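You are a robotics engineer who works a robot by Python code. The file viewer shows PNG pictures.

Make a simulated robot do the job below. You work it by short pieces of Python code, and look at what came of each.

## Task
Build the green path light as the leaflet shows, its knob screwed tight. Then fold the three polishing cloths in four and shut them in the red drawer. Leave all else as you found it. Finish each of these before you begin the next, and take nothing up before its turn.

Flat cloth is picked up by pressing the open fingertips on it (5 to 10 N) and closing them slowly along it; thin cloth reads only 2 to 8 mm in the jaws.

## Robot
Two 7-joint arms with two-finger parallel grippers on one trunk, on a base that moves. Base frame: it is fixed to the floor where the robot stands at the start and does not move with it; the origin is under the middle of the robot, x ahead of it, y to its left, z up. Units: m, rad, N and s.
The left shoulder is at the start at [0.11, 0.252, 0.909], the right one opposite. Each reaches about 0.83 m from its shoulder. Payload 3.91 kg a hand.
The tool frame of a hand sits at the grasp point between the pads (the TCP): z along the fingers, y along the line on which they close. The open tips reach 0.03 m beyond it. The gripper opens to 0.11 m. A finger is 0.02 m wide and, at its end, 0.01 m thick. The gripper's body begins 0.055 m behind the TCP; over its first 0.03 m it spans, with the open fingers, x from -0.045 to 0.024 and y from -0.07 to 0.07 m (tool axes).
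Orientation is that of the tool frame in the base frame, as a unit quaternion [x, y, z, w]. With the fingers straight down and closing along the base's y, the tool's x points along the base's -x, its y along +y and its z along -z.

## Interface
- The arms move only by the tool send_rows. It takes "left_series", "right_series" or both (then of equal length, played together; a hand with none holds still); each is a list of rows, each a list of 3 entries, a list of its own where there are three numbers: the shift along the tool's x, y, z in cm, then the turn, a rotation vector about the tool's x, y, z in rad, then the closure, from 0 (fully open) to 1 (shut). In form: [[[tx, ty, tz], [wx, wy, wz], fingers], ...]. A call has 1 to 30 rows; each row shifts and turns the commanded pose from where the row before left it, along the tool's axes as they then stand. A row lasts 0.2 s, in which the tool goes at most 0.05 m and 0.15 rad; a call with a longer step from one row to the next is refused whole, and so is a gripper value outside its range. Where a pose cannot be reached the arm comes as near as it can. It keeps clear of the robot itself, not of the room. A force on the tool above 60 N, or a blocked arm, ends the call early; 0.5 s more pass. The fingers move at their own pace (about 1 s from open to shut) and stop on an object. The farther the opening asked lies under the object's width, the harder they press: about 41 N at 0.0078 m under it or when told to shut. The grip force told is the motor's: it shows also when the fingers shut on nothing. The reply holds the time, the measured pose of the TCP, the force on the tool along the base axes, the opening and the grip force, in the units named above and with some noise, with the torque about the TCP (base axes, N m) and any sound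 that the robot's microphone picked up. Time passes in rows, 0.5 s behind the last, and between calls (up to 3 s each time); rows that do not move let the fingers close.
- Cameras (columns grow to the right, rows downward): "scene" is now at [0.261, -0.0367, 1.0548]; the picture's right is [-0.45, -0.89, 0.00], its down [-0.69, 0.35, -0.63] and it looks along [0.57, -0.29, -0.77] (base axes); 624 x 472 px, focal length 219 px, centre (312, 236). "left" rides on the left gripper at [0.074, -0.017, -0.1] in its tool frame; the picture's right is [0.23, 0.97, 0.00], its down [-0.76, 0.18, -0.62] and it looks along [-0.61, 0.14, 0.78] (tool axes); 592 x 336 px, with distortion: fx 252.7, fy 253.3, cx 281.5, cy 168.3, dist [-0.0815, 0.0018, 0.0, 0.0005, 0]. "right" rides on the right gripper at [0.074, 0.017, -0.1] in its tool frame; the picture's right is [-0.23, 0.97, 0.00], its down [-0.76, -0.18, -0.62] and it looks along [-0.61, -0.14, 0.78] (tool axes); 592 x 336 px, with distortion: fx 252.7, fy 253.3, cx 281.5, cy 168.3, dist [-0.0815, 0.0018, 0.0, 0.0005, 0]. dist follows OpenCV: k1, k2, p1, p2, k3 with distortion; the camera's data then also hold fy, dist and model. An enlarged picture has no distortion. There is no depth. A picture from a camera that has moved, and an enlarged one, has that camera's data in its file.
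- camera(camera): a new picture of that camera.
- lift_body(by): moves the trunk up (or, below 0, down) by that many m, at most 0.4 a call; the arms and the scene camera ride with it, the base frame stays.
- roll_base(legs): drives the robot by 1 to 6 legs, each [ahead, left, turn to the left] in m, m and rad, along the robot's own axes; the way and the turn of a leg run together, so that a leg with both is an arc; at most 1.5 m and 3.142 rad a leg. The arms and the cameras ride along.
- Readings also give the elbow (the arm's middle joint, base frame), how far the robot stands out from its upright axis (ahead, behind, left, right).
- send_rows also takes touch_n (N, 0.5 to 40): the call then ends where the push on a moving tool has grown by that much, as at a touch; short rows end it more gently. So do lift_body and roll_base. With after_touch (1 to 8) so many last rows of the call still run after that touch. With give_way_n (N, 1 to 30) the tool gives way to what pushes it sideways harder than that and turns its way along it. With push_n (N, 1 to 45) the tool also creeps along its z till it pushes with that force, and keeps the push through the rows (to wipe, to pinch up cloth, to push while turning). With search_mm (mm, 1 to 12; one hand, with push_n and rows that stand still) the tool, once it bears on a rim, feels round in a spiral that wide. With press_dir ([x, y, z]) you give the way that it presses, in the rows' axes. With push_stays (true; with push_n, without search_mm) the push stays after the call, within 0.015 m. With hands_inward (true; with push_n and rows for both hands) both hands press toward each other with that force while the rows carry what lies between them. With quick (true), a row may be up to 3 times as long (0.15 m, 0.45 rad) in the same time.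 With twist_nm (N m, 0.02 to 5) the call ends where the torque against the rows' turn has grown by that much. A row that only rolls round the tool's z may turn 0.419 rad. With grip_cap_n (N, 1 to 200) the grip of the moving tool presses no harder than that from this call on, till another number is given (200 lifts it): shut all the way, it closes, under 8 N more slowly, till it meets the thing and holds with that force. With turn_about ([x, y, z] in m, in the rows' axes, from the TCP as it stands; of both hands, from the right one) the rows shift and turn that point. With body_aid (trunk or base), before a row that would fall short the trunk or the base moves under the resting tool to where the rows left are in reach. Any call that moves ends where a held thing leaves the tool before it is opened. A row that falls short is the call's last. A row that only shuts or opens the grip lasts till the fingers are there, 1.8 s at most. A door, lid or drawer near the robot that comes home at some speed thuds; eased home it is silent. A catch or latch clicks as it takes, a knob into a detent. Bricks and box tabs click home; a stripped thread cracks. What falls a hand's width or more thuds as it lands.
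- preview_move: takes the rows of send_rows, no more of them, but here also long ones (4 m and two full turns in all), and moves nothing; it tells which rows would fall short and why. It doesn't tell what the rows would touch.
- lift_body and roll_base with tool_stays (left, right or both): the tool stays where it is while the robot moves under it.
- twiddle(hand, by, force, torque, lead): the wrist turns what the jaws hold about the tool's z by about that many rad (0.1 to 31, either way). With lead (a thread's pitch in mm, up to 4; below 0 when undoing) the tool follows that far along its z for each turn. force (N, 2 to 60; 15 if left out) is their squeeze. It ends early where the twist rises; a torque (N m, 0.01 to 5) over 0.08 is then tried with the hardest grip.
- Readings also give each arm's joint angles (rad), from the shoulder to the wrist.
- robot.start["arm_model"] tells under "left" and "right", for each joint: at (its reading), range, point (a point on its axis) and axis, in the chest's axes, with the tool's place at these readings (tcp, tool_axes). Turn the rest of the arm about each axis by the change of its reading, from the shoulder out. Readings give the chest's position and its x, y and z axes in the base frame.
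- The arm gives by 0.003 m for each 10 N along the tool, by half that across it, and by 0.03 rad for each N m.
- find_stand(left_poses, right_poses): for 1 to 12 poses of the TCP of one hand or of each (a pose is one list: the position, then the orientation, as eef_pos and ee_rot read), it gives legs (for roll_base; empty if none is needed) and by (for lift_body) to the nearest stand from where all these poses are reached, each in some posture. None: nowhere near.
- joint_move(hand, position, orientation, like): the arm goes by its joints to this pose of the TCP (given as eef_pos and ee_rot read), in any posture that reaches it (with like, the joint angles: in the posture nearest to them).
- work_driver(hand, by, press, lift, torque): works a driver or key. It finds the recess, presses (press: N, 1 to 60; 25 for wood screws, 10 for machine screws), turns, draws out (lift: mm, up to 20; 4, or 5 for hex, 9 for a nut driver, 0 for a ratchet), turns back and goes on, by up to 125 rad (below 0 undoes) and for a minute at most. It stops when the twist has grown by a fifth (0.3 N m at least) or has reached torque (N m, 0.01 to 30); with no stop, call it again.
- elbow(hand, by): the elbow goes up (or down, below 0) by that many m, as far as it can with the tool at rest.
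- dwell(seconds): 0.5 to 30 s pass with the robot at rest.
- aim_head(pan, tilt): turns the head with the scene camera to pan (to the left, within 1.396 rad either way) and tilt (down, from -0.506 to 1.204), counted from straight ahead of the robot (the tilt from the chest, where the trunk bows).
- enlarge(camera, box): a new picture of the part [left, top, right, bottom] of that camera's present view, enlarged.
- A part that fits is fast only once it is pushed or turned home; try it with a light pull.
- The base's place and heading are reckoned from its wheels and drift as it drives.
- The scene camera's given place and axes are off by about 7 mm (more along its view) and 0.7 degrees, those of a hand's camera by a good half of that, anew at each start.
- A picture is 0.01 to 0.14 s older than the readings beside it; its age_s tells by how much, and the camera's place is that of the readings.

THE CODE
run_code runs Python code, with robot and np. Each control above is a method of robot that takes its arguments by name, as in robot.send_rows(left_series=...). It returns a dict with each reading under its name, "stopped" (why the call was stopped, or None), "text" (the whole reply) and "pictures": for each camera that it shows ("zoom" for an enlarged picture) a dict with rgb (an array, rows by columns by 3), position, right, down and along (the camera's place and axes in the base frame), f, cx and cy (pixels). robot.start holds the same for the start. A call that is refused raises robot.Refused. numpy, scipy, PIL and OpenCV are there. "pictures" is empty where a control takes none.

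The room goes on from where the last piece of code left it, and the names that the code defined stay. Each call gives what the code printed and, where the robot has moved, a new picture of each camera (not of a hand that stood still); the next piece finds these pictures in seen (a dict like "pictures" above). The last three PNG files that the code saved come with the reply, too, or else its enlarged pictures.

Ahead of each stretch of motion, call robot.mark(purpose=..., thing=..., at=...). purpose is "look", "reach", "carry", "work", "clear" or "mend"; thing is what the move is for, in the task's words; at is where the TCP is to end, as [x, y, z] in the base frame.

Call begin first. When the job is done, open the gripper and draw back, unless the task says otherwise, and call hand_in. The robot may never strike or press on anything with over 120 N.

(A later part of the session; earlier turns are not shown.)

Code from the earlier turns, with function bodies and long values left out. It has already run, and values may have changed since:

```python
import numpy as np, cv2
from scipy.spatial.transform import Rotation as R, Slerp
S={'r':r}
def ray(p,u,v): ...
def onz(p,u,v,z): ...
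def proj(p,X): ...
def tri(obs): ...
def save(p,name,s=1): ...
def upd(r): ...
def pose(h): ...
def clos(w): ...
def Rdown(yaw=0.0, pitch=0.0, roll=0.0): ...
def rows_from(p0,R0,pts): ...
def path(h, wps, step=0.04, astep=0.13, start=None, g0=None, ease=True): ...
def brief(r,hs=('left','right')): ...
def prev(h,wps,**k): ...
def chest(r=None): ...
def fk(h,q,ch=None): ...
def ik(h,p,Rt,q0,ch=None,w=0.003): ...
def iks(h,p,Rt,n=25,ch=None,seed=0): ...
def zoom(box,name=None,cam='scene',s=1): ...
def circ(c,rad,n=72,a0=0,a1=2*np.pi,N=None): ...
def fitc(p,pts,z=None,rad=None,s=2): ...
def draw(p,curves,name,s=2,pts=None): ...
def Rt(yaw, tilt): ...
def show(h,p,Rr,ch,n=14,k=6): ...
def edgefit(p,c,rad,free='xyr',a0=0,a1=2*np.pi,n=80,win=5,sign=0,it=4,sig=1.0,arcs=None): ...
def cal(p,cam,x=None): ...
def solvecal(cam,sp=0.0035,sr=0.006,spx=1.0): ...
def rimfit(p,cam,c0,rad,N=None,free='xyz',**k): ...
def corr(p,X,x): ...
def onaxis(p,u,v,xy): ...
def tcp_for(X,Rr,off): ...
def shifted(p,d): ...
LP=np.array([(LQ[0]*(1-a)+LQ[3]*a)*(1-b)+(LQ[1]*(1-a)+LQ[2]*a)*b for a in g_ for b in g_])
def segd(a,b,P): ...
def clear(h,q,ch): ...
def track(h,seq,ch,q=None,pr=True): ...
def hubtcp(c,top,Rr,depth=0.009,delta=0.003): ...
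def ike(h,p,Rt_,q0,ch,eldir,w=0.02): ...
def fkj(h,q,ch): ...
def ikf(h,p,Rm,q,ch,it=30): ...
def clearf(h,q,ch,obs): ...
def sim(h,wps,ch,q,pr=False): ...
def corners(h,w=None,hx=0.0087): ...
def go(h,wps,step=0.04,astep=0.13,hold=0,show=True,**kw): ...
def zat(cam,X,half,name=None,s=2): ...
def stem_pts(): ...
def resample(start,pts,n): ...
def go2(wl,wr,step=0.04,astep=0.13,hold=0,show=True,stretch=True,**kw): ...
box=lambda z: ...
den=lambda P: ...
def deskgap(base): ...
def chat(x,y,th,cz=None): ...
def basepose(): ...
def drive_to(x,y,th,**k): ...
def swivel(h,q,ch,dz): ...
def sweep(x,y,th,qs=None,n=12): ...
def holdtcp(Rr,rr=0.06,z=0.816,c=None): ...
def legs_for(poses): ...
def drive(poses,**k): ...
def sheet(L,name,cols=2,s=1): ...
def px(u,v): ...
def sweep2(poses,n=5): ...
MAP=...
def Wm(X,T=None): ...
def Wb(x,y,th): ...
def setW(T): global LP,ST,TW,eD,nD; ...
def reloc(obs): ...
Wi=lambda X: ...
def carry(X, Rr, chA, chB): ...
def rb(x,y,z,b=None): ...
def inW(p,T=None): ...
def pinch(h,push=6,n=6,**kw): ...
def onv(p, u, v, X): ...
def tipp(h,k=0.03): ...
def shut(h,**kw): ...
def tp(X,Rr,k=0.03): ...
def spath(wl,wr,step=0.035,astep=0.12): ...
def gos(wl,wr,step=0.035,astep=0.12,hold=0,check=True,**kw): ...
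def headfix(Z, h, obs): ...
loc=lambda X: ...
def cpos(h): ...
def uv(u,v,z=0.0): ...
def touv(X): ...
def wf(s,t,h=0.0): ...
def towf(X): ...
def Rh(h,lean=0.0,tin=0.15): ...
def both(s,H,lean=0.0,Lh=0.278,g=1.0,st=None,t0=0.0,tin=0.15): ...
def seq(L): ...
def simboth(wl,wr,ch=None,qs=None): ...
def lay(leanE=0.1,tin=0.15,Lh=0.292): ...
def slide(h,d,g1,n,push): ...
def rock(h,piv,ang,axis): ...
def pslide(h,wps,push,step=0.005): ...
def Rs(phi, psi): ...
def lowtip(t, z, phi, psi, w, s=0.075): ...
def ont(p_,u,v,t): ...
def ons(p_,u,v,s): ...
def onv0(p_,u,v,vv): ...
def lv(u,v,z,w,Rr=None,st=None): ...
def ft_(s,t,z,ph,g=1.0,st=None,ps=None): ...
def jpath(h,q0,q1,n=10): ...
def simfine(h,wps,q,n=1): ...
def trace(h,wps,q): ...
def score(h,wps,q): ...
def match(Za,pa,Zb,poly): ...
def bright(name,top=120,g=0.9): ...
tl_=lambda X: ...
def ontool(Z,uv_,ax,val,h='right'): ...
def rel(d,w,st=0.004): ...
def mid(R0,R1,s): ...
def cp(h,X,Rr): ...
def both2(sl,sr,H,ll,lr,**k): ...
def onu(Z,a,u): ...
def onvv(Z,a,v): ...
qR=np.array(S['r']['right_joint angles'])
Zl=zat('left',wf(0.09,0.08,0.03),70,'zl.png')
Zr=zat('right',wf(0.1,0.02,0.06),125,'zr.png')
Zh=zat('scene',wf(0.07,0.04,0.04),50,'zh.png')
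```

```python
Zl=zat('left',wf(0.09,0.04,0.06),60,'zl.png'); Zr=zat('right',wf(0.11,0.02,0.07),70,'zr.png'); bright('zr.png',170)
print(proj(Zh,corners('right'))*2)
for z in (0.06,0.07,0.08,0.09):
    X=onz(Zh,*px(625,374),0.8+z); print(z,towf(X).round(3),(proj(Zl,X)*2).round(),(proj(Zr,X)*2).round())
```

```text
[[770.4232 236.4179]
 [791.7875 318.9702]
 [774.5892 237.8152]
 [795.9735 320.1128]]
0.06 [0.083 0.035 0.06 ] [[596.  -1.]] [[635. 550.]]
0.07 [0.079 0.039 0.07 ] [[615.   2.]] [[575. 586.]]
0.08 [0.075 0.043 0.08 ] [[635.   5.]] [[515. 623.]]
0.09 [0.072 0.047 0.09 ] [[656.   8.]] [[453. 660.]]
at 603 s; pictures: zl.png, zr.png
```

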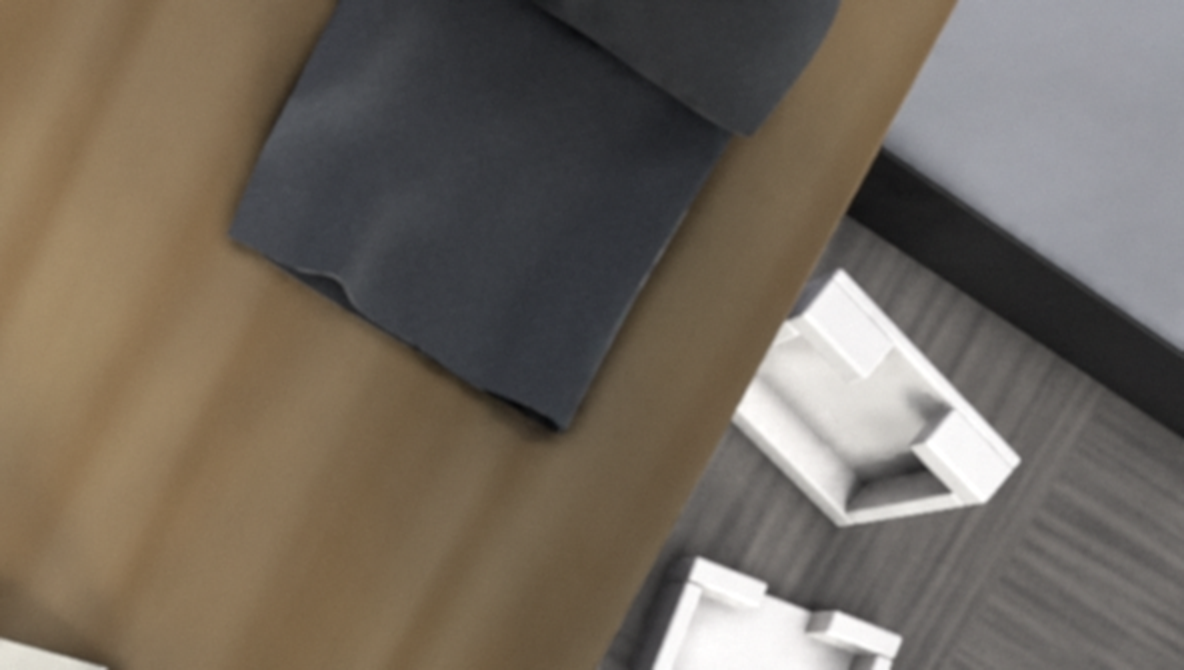

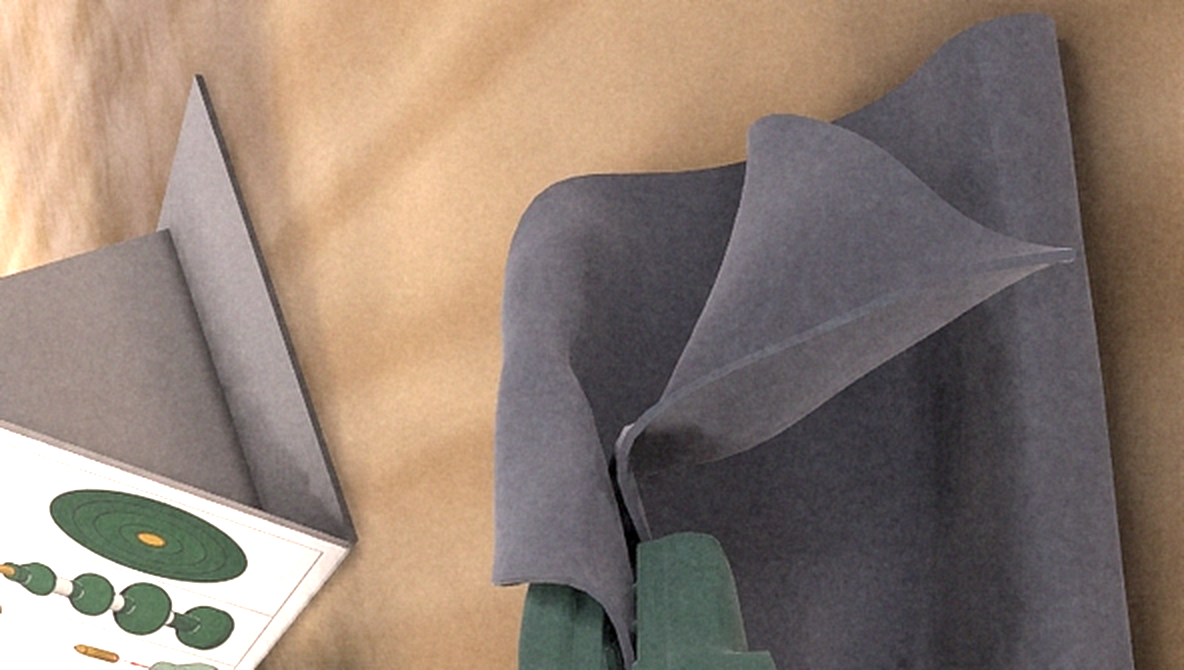

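```python
ch=chest(); qL=np.array(S['r']['left_joint angles']); RL=Rt(-1.05,0.85)
W=[(tp(wf(0.07,0.17,0.21),Rt(-1.2,0.7)),Rt(-1.2,0.7),0.9),(tp(wf(0.048,0.065,0.09),RL),RL,1.0)]
trace('left',W+[(tp(wf(0.06,0.035,0.068),RL),RL,1),(tp(wf(0.15,0.0,0.085),RL),RL,1)],qL); prev('left',W)
robot.mark(purpose='mend',thing='curled corner of the grey cloth',at=tp(wf(0.15,0.0,0.085),RL).tolist())
r=go('left',W,step=0.035,hold=1); print(r['left_joint angles'])
Zl=zat('left',wf(0.09,0.03,0.07),90,'zl.png'); Zh=zat('scene',wf(0.08,0.04,0.06),50,'zh.png'); bright('zl.png',180)
```

```text
[ 0.556 -0.401  1.033] e 0.000 mg 0.08 leaf -0.013 [ 1.81  0.51 -1.34  2.43 -2.18  1.43  1.06] el [ 0.69 -0.04  1.11]
   [ 0.531 -0.505  0.91 ] e 0.000 mg 0.03 leaf -0.045 [ 1.55  0.19 -1.64  2.12 -2.83  1.4   1.29] el [ 0.65 -0.13  1.02]
   [ 0.544 -0.534  0.888] e 0.000 mg 0.02 leaf -0.034 [ 1.53  0.14 -1.65  1.97 -2.84  1.31  1.26] el [ 0.64 -0.15  1.01]
   [ 0.635 -0.568  0.905] e 0.000 mg 0.05 leaf -0.032 [ 1.63  0.16 -1.58  1.73 -2.67  1.08  1.1 ] el [ 0.65 -0.15  1.04]
every row is in reach
STOPPED: stopped in row 9 (left hand): the arm was blocked (upper arm on something outside); the commanded pose is now the measured one
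left p [ 0.5557 -0.4149  1.0228] z [ 0.268 -0.612 -0.744] y [-0.923 -0.383 -0.017] F [0.0, 0.6, -0.5] T [-0.1, -0.02, -0.04] w 0.0039 gf 0.1 el [0.6869, -0.053, 1.122]
  >> left joints allow a turn about the tool's z of: [5.236, -2.618]
  >> the left forearm leant on something, up to 39 N
  >> hardest press of base, trunk or arm so far: 56 N
  >> stops so far: 6
  >> stopped in row 9 (left hand): the arm was blocked (upper arm on something outside); the commanded pose is now the measured one
[1.854, 0.475, -1.435, 2.407, -2.272, 1.403, 1.134]
at 606 s; hardest press of base, trunk or arm so far: 56 N; pictures: scene, left, zh.png, zl.png
```

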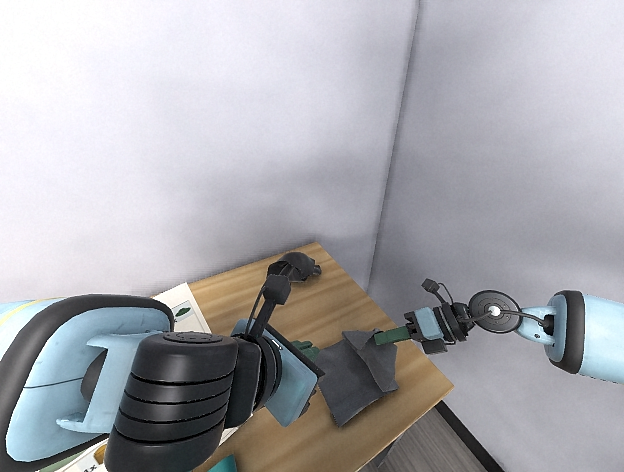

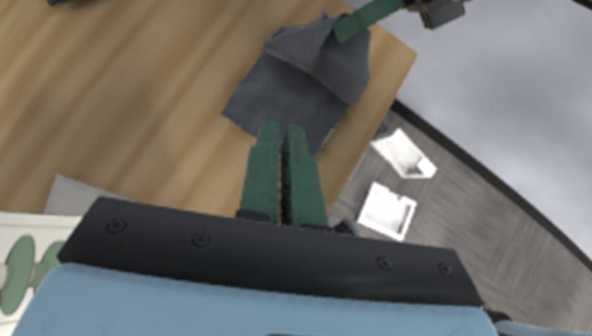

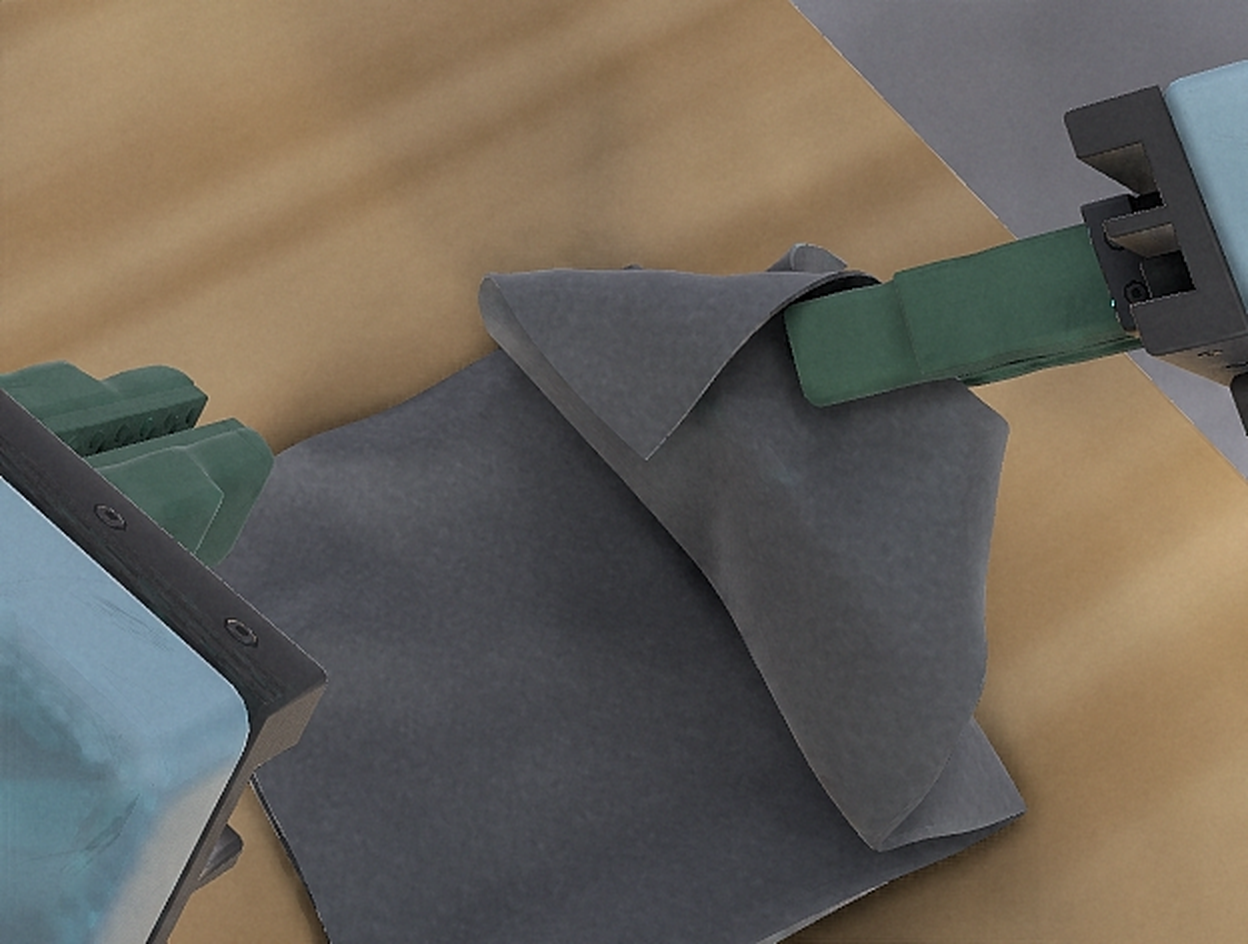

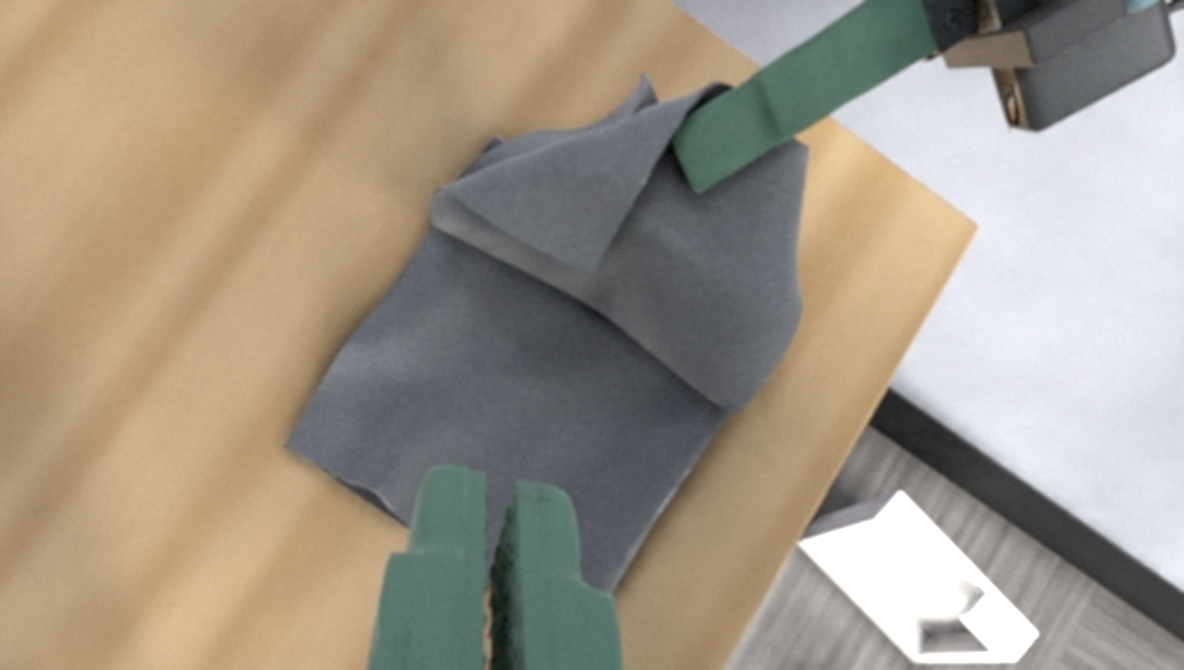

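```python
ch=chest(); qL=np.array(S['r']['left_joint angles'])
for dz in (0.05,0.1,0.15,0.2): q2=swivel('left',qL,ch,dz); print(dz,q2.round(2),fkj('left',q2,ch)[2][3].round(3),np.round(clearf('left',q2,ch,stem_pts())[1],3))
robot.mark(purpose='mend',thing='left elbow off the leaflet',at=pose('left')[0].tolist())
r=upd(robot.elbow(hand='left',by=0.19)); brief(r,('left',)); print(r['left_joint angles'])
def gate(h,wps,lim=0.04,pr=True):
    global ch; ch=chest(); q=np.array(S['r'][h+'_joint angles']); p0,Rm,_,_=fkj(h,q,ch); cl=[]; ee=[]
    for p,Rr,g in path(h,[w for w in wps if w is not None],step=0.02,astep=0.06,start=(p0,R.from_matrix(Rm))):
        q,e,mg=ikf(h,p,Rr.as_matrix(),q,ch); cl.append(clearf(h,q,ch,stem_pts())[1]); ee.append(e)
    if pr: print('gate',h,'leaf %.3f err %.3f'%(min(cl),max(ee)),q.round(2),fkj(h,q,ch)[2][3].round(2))
    assert min(cl)>lim and max(ee)<0.004,'path not clear'
    return q
sc=cal(robot.camera(camera='scene')['pictures']['scene'],'scene')
draw(sc,[np.array([uv(0.164,0.412,0),uv(0.29,0.452,0.265)])],'sc.png',2)
```

```text
0.05 [ 2.04  0.48 -1.6   2.41 -2.25  1.27  1.25] [ 0.689 -0.051  1.173] 0.044
0.1 [ 2.22  0.47 -1.76  2.41 -2.24  1.14  1.36] [ 0.683 -0.054  1.224] 0.089
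0.15 [ 2.39  0.42 -1.91  2.41 -2.25  1.    1.48] [ 0.67  -0.062  1.273] 0.119
0.2 [ 2.57  0.35 -2.07  2.41 -2.28  0.85  1.64] [ 0.646 -0.076  1.324] 0.119
left p [ 0.5563 -0.4144  1.0225] z [ 0.268 -0.615 -0.742] y [-0.924 -0.382 -0.017] F [0.0, 0.5, -0.5] T [-0.08, -0.01, -0.03] w 0.0039 gf 0.0 el [0.6529, -0.0711, 1.312]
  >> hardest press of base, trunk or arm so far: 56 N
  >> stops so far: 6
[2.527, 0.372, -2.035, 2.409, -2.278, 0.883, 1.599]
at 608 s; hardest press of base, trunk or arm so far: 56 N; pictures: scene, sc.png
```

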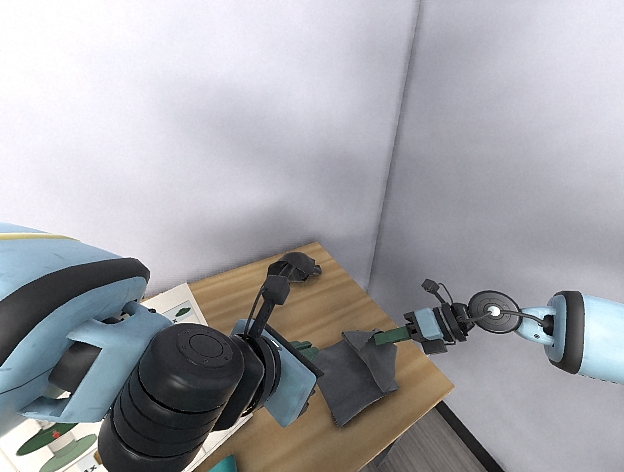

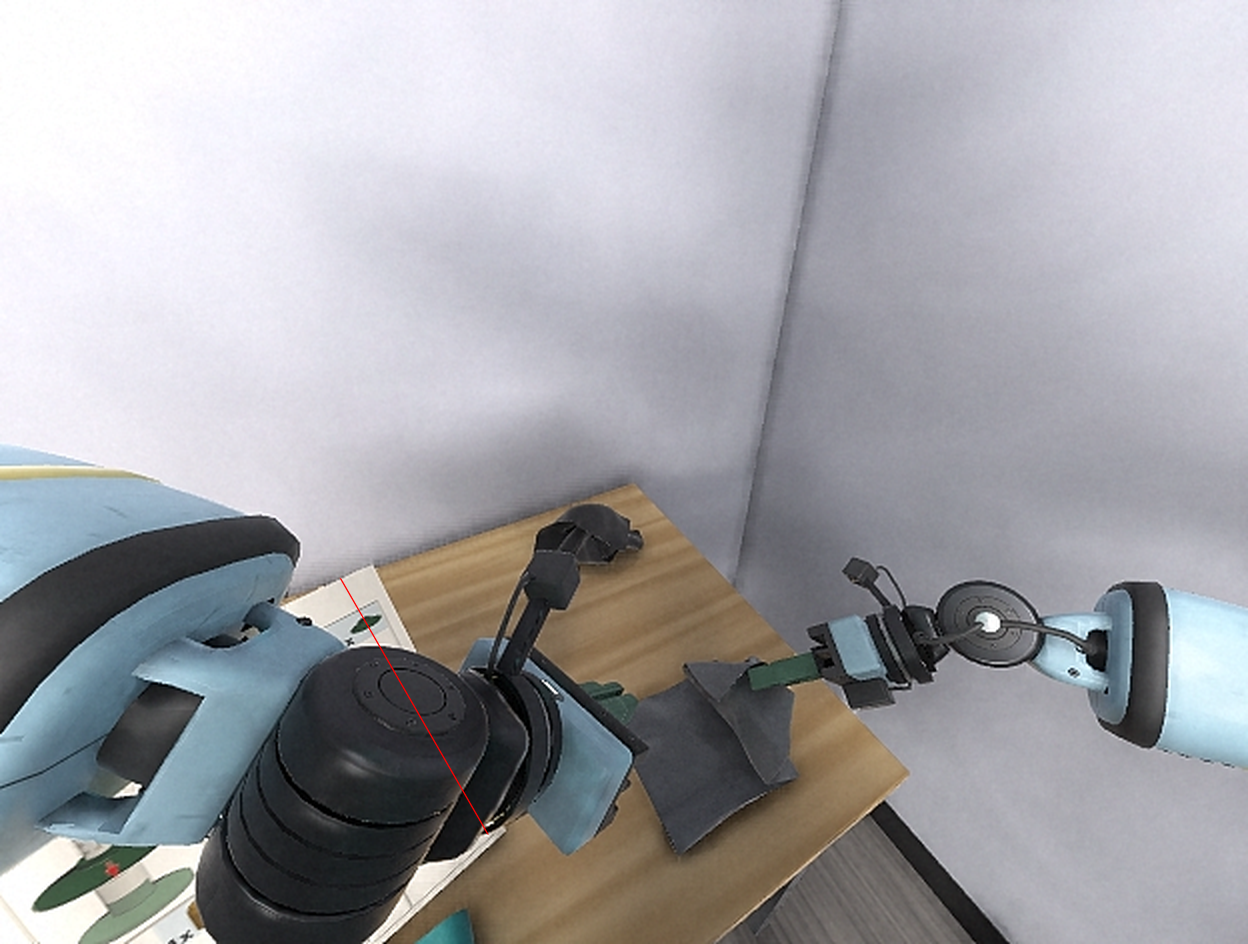

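```python
Zr_old=Zr; Zr2=zat('right',wf(0.11,0.02,0.07),70,'zr.png'); bright('zr.png',170)
Zr3=zat('right',uv(0.13,0.6,0.1),80,'zr3.png'); bright('zr3.png',190)
draw(Zr3,[np.array([uv(0.164,0.412,0),uv(0.29,0.452,0.265)]),np.array([uv(0.164,0.412,0),uv(0.065,0.815,0)])],'zr4.png',2); bright('zr4.png',190)
print({k:np.round(v,3) for k,v in MAP.items()})
for a in ((355,540),(198,75)): print(np.round(touv(onz(Zr_old,*px(*a),0.802)),3))
```

```text
{'FL': array([0.415, 0.614, 0.8  ]), 'FR': array([ 0.559, -0.657,  0.8  ]), 'lBL': array([0.532, 0.158, 0.8  ]), 'lTL': array([0.674, 0.211, 1.06 ]), 'lTR': array([ 0.793, -0.176,  1.065]), 'lBR': array([ 0.673, -0.234,  0.8  ]), 'knob': array([0.576, 0.467, 1.04 ]), 'leg': array([ 0.584, -0.628,  0.   ]), 'BR': array([ 1.158, -0.593,  0.8  ]), 'BL': array([1.022, 0.68 , 0.8  ])}
[0.166 0.419 0.002]
[0.352 0.464 0.002]
at 608 s; hardest press of base, trunk or arm so far: 56 N; pictures: zr.png, zr3.png, zr4.png
```

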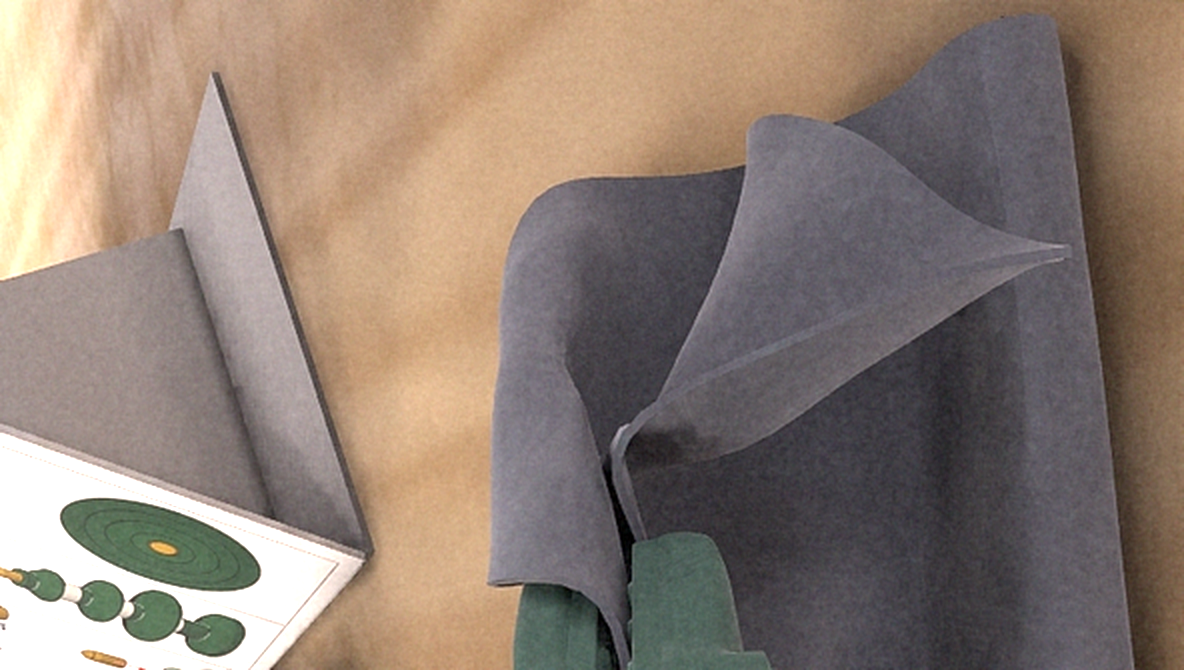

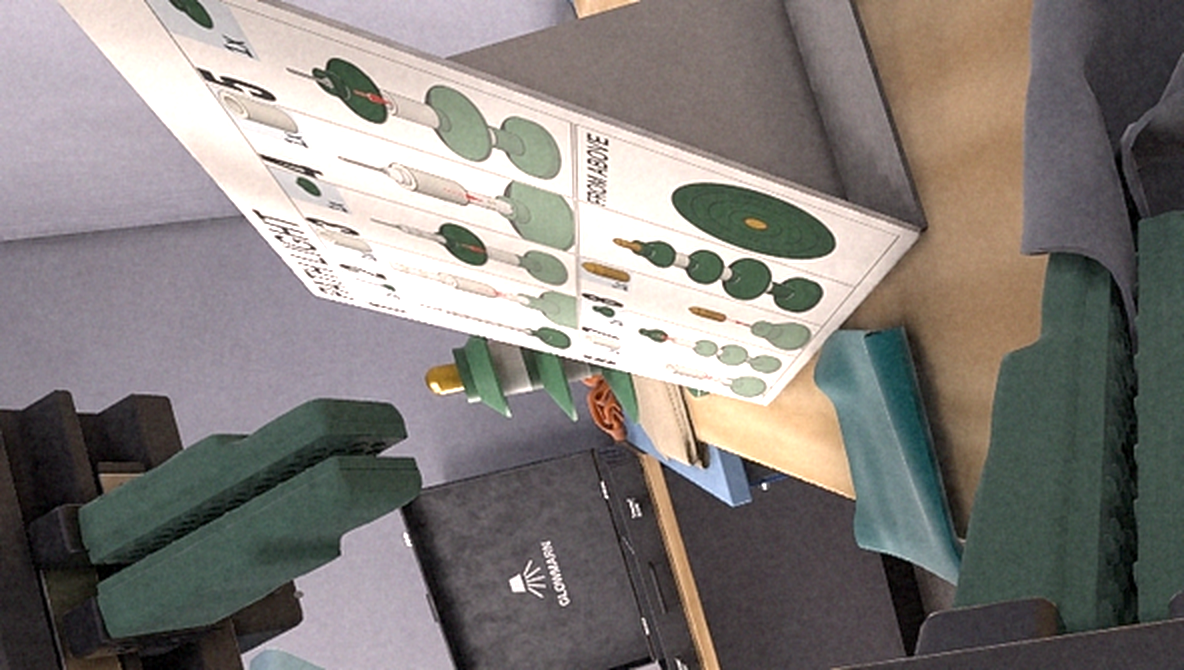

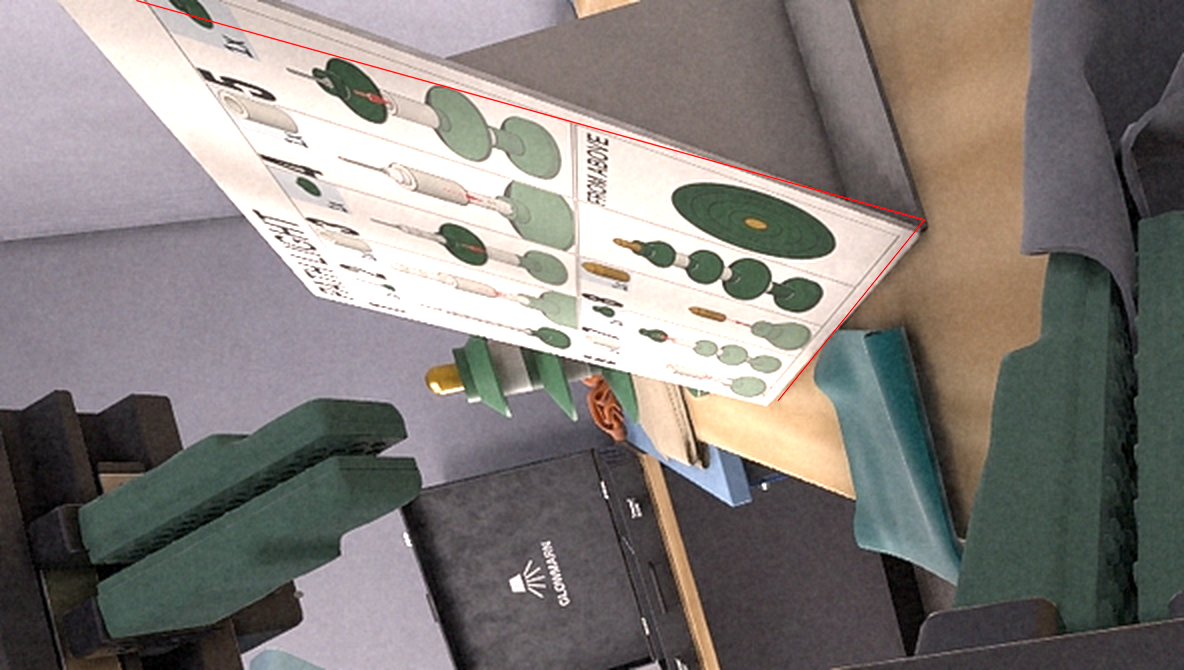

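```python
ds=[]
for a,b in (((355,540),(372,552)),((198,75),(215,73))):
    A_=onz(Zr_old,*px(*a),0.802); B_=onz(Zr2,*px(*b),0.802); ds.append(B_-A_); print(np.round(touv(A_),3),np.round(touv(B_),3))
d=np.mean(ds,0); print('shift',d.round(3)); LP=np.vstack([LP,LP+d]); print(LP.shape)
X,e=tri([(Zh,*px(647,458)),(Zl,*px(594,269))]); print('tip',towf(X).round(3),e)
X2,e=tri([(Zh,*px(490,277)),(Zl,*px(440,190))]); print('hinge far',towf(X2).round(3),e)
X3,e=tri([(Zh,*px(785,315)),(Zl,*px(673,145))]); print('right finger corner',towf(X3).round(3),e,towf(corners('right')).round(3))
for ps,yw in ((0.85,-1.05),(0.7,-1.2)):
    RL=Rt(yw,ps)
    try: gate('left',[(tp(wf(0.048,0.065,0.09),RL),RL,1.0),(tp(wf(0.06,0.035,0.068),RL),RL,1),(tp(wf(0.15,0.0,0.085),RL),RL,1)])
    except AssertionError as ex: print(ex)
```

```text
[0.166 0.419 0.002] [0.16  0.406 0.002]
[0.352 0.464 0.002] [0.346 0.45  0.002]
shift [-0.006 -0.014  0.   ]
(392, 3)
tip [0.083 0.032 0.064] [0.0034, 0.0034]
hinge far [0.144 0.032 0.05 ] [0.0034, 0.0034]
right finger corner [ 0.082 -0.001  0.096] [0.0021, 0.0021] [[ 0.082 -0.002  0.088]
 [ 0.066  0.004  0.083]
 [ 0.082 -0.004  0.086]
 [ 0.066  0.002  0.081]]
gate left leaf 0.053 err 0.000 [ 2.14  0.01 -2.13  1.73 -2.58  0.79  1.71] [ 0.66 -0.2   1.19]
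gate left leaf 0.068 err 0.000 [ 2.24 -0.02 -2.18  1.65 -2.21  0.56  1.37] [ 0.65 -0.2   1.22]
at 608 s; hardest press of base, trunk or arm so far: 56 N; pictures: none, as the robot has not moved
```

```python
RL=Rt(-1.45,0.7); P_=lambda s,t,z,st:(tp(wf(s,t,z),RL),RL,1.0,st)
W=[P_(0.058,0.06,0.085,0.03),P_(0.064,0.036,0.057,0.012),P_(0.092,0.025,0.067,0.008),P_(0.115,0.016,0.084,0.008),P_(0.14,-0.003,0.094,0.01),P_(0.165,-0.015,0.096,0.012)]
gate('left',W)
robot.mark(purpose='mend',thing='curled corner of the grey cloth',at=W[-1][0].tolist())
r=go('left',W,hold=2)
Zr=zat('right',wf(0.11,0.02,0.07),90,'zr.png'); bright('zr.png',170); Zl=zat('left',wf(0.11,0.01,0.07),100,'zl.png'); bright('zl.png',180)
```

```text
gate left leaf 0.057 err 0.000 [ 2.47 -0.23 -2.55  1.5  -1.87 -0.01  1.17] [ 0.59 -0.25  1.29]
left p [ 0.6594 -0.5833  0.9181] z [ 0.08  -0.638 -0.766] y [-0.992 -0.122 -0.002] F [-0.3, 0.2, -0.2] T [-0.04, -0.02, 0.01] w 0.0 gf 32.3 el [0.6431, -0.2062, 1.236]
  >> left joints allow a turn about the tool's z of: [3.665, -3.316]
  >> hardest press of base, trunk or arm so far: 56 N
  >> stops so far: 6
at 613 s; hardest press of base, trunk or arm so far: 56 N; pictures: scene, left, zr.png, zl.png
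```

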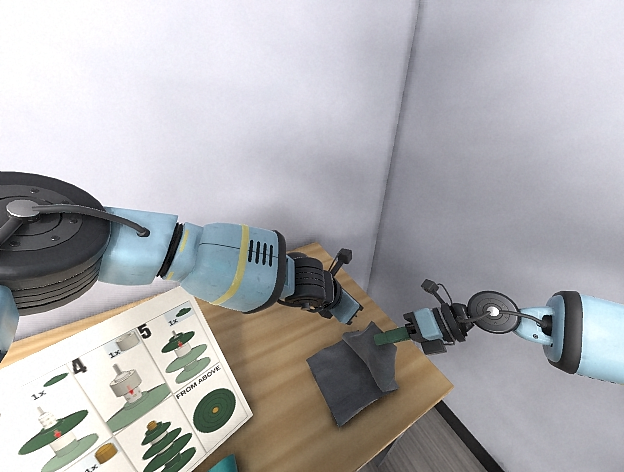

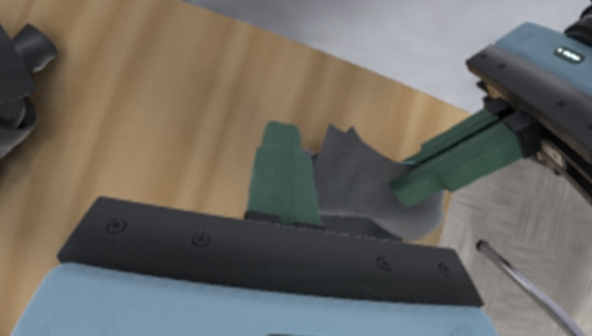

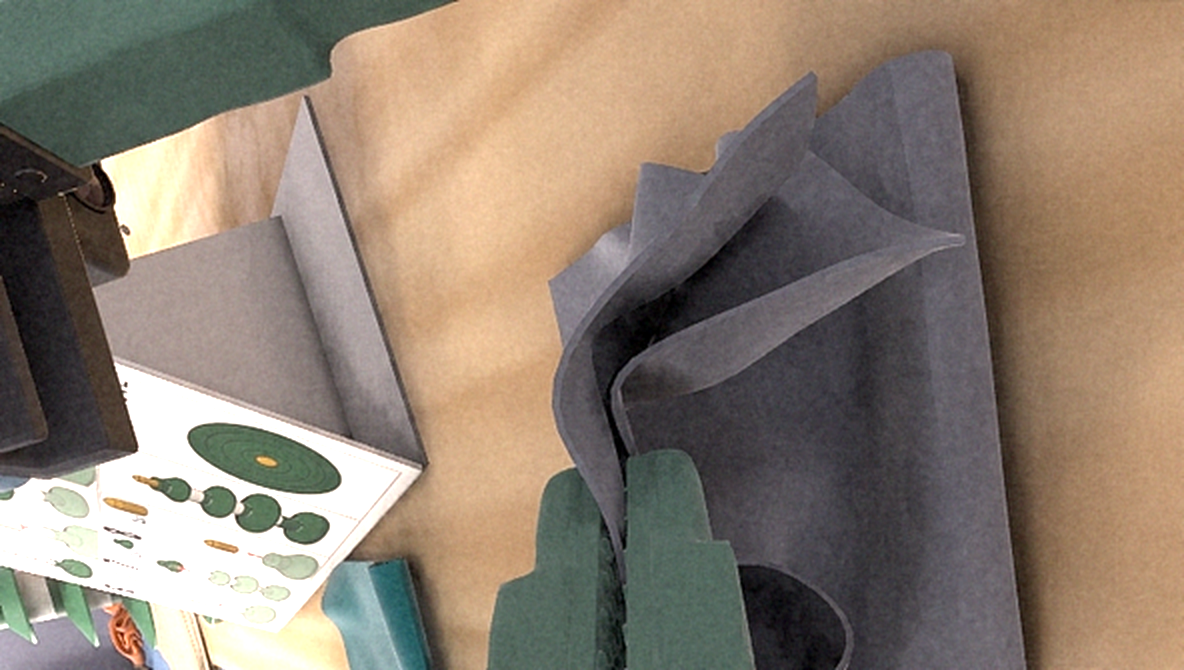

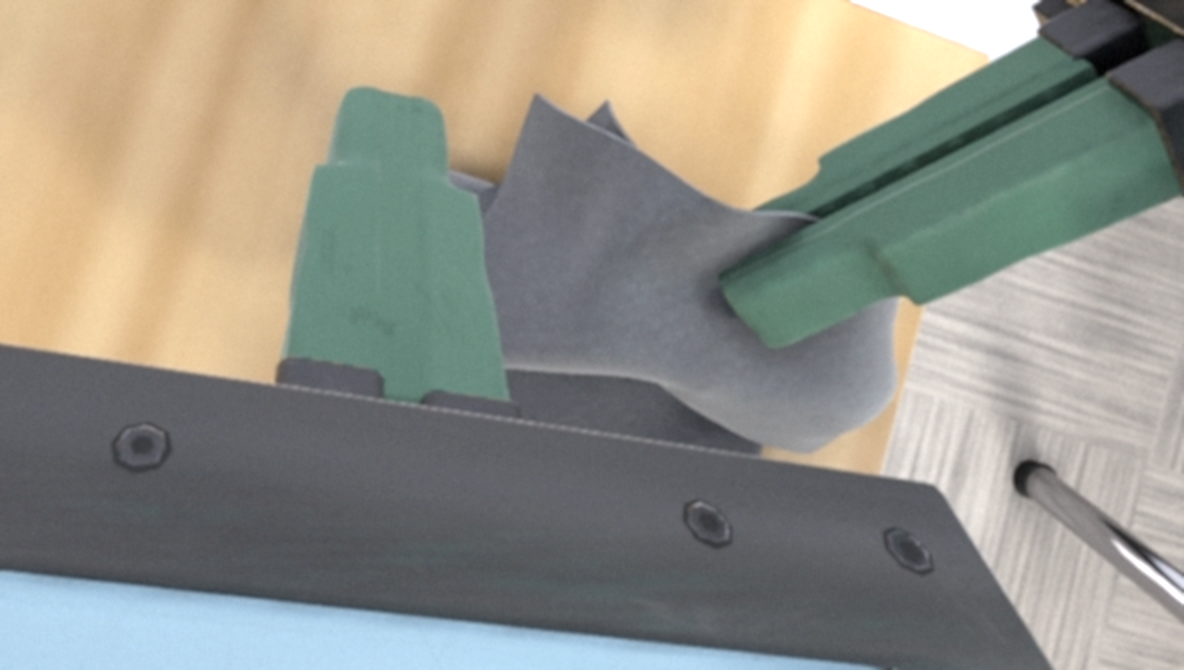

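```python
RLw=Rt(-1.6,0.45)
wl=[(tp(wf(0.19,0.03,0.16),RL),RL,clos(.02)),(tp(wf(0.19,0.12,0.23),Rt(-1.5,0.6)),Rt(-1.5,0.6),clos(.04)),(tp(wf(0.18,0.18,0.27),RLw),RLw,clos(.04)),None,None]
wr_=[None,ft_(0.073,0.03,0.071,0.7),ft_(0.074,0.055,0.054,0.55),ft_(0.074,0.075,0.037,0.4,st=0.012),ft_(0.074,0.091,0.023,0.2,st=0.01)]
gate('left',wl); gate('right',wr_)
robot.mark(purpose='work',thing='grey polishing cloth (second fold)',at=ft_(0.075,0.113,0.021,-0.55)[0].tolist())
r=gos(wl,wr_,step=0.03,astep=0.1,hold=2); print(r['left_joint angles'])
Zr=zat('right',wf(0.1,0.08,0.03),125,'zr.png'); bright('zr.png',170); Zl=zat('left',wf(0.08,0.07,0.02),80,'zl.png'); bright('zl.png',180)
```

```text
gate left leaf 0.064 err 0.000 [ 2.61  0.55 -2.01  1.89 -1.07  0.89 -0.06] [ 0.64 -0.01  1.33]
gate right leaf 0.177 err 0.000 [ 1.68  0.75 -1.77  2.24 -2.44  1.05  1.35] [ 0.32 -0.8   1.08]
left p [ 0.6728 -0.3937  1.098 ] z [-0.014 -0.433 -0.901] y [-1.     0.028  0.002] F [-0.1, 0.2, -0.3] T [-0.03, -0.01, 0.01] w 0.0399 gf 0.1 el [0.6489, -0.0068, 1.315]
right p [ 0.554  -0.5036  0.8499] z [ 0.478  0.181 -0.86 ] y [ 0.017 -0.98  -0.197] F [0.0, -0.2, 1.0] T [0.01, -0.05, 0.0] w 0.0024 gf 41.1 el [0.32, -0.804, 1.075]
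  >> left joints allow a turn about the tool's z of: [2.967, -3.491]
  >> right joints allow a turn about the tool's z of: [2.793, -5.236]
  >> hardest press of base, trunk or arm so far: 56 N
  >> stops so far: 6
[2.581, 0.56, -1.962, 1.887, -1.101, 0.932, -0.035]
at 617 s; hardest press of base, trunk or arm so far: 56 N; pictures: scene, right, left, zr.png, zl.png
```

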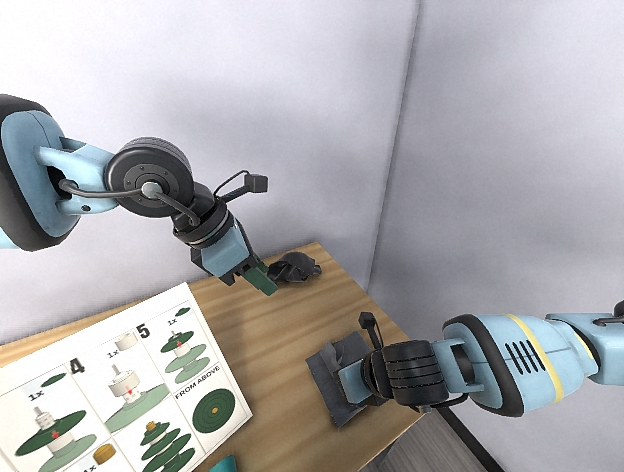

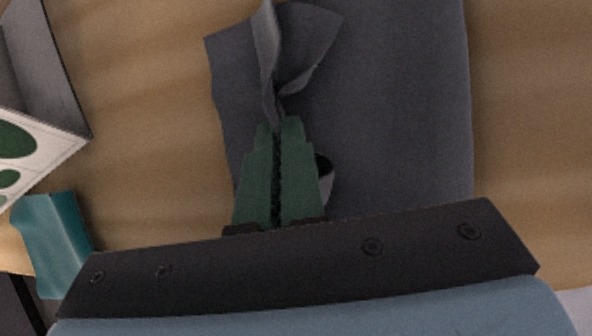

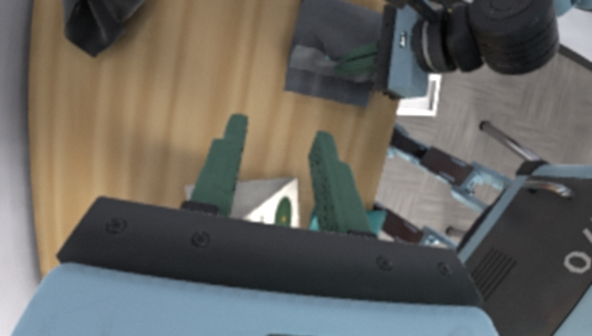

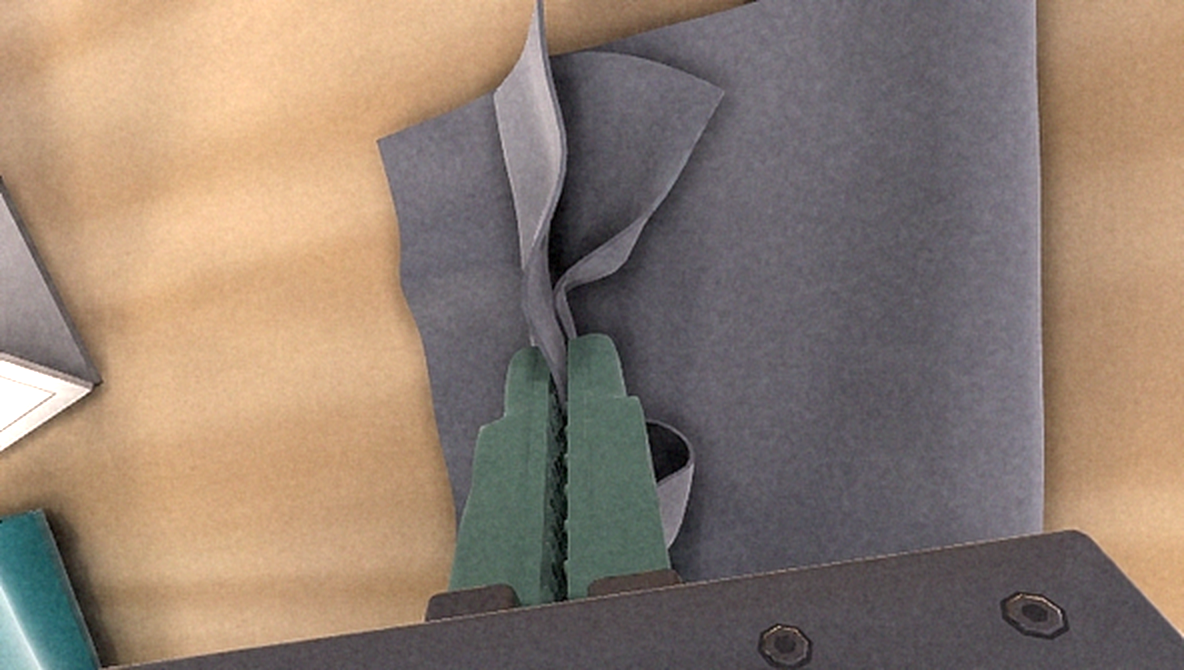

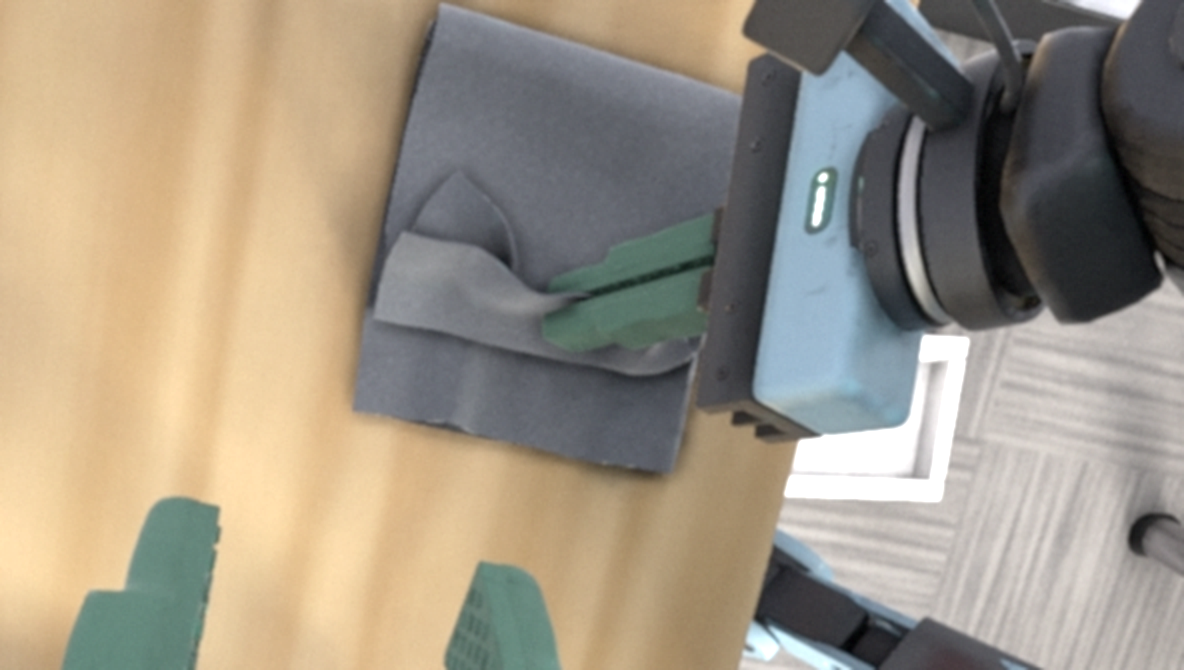

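```python
W=[ft_(0.075,0.104,0.019,-0.2,st=0.005),ft_(0.075,0.115,0.018,-0.68,st=0.005)]; gate('right',W)
r=go('right',W,astep=0.11,hold=2)
Zr=zat('right',wf(0.1,0.1,0.02),125,'zr.png'); bright('zr.png',170); Zl=zat('left',wf(0.08,0.07,0.02),80,'zl.png'); bright('zl.png',180)
```

```text
gate right leaf 0.087 err 0.000 [ 1.74  0.1  -2.    2.03 -2.51  1.96  1.43] [ 0.46 -0.65  1.06]
right p [ 0.5542 -0.4578  0.8386] z [ 0.488 -0.541 -0.685] y [ 0.018 -0.778  0.628] F [0.0, -0.2, 1.3] T [0.0, -0.07, 0.03] w 0.0024 gf 41.7 el [0.4759, -0.631, 1.1061]
  >> right joints allow a turn about the tool's z of: [1.571, -1.92]
  >> hardest press of base, trunk or arm so far: 56 N
  >> stops so far: 6
at 620 s; hardest press of base, trunk or arm so far: 56 N; pictures: scene, right, zr.png, zl.png
```

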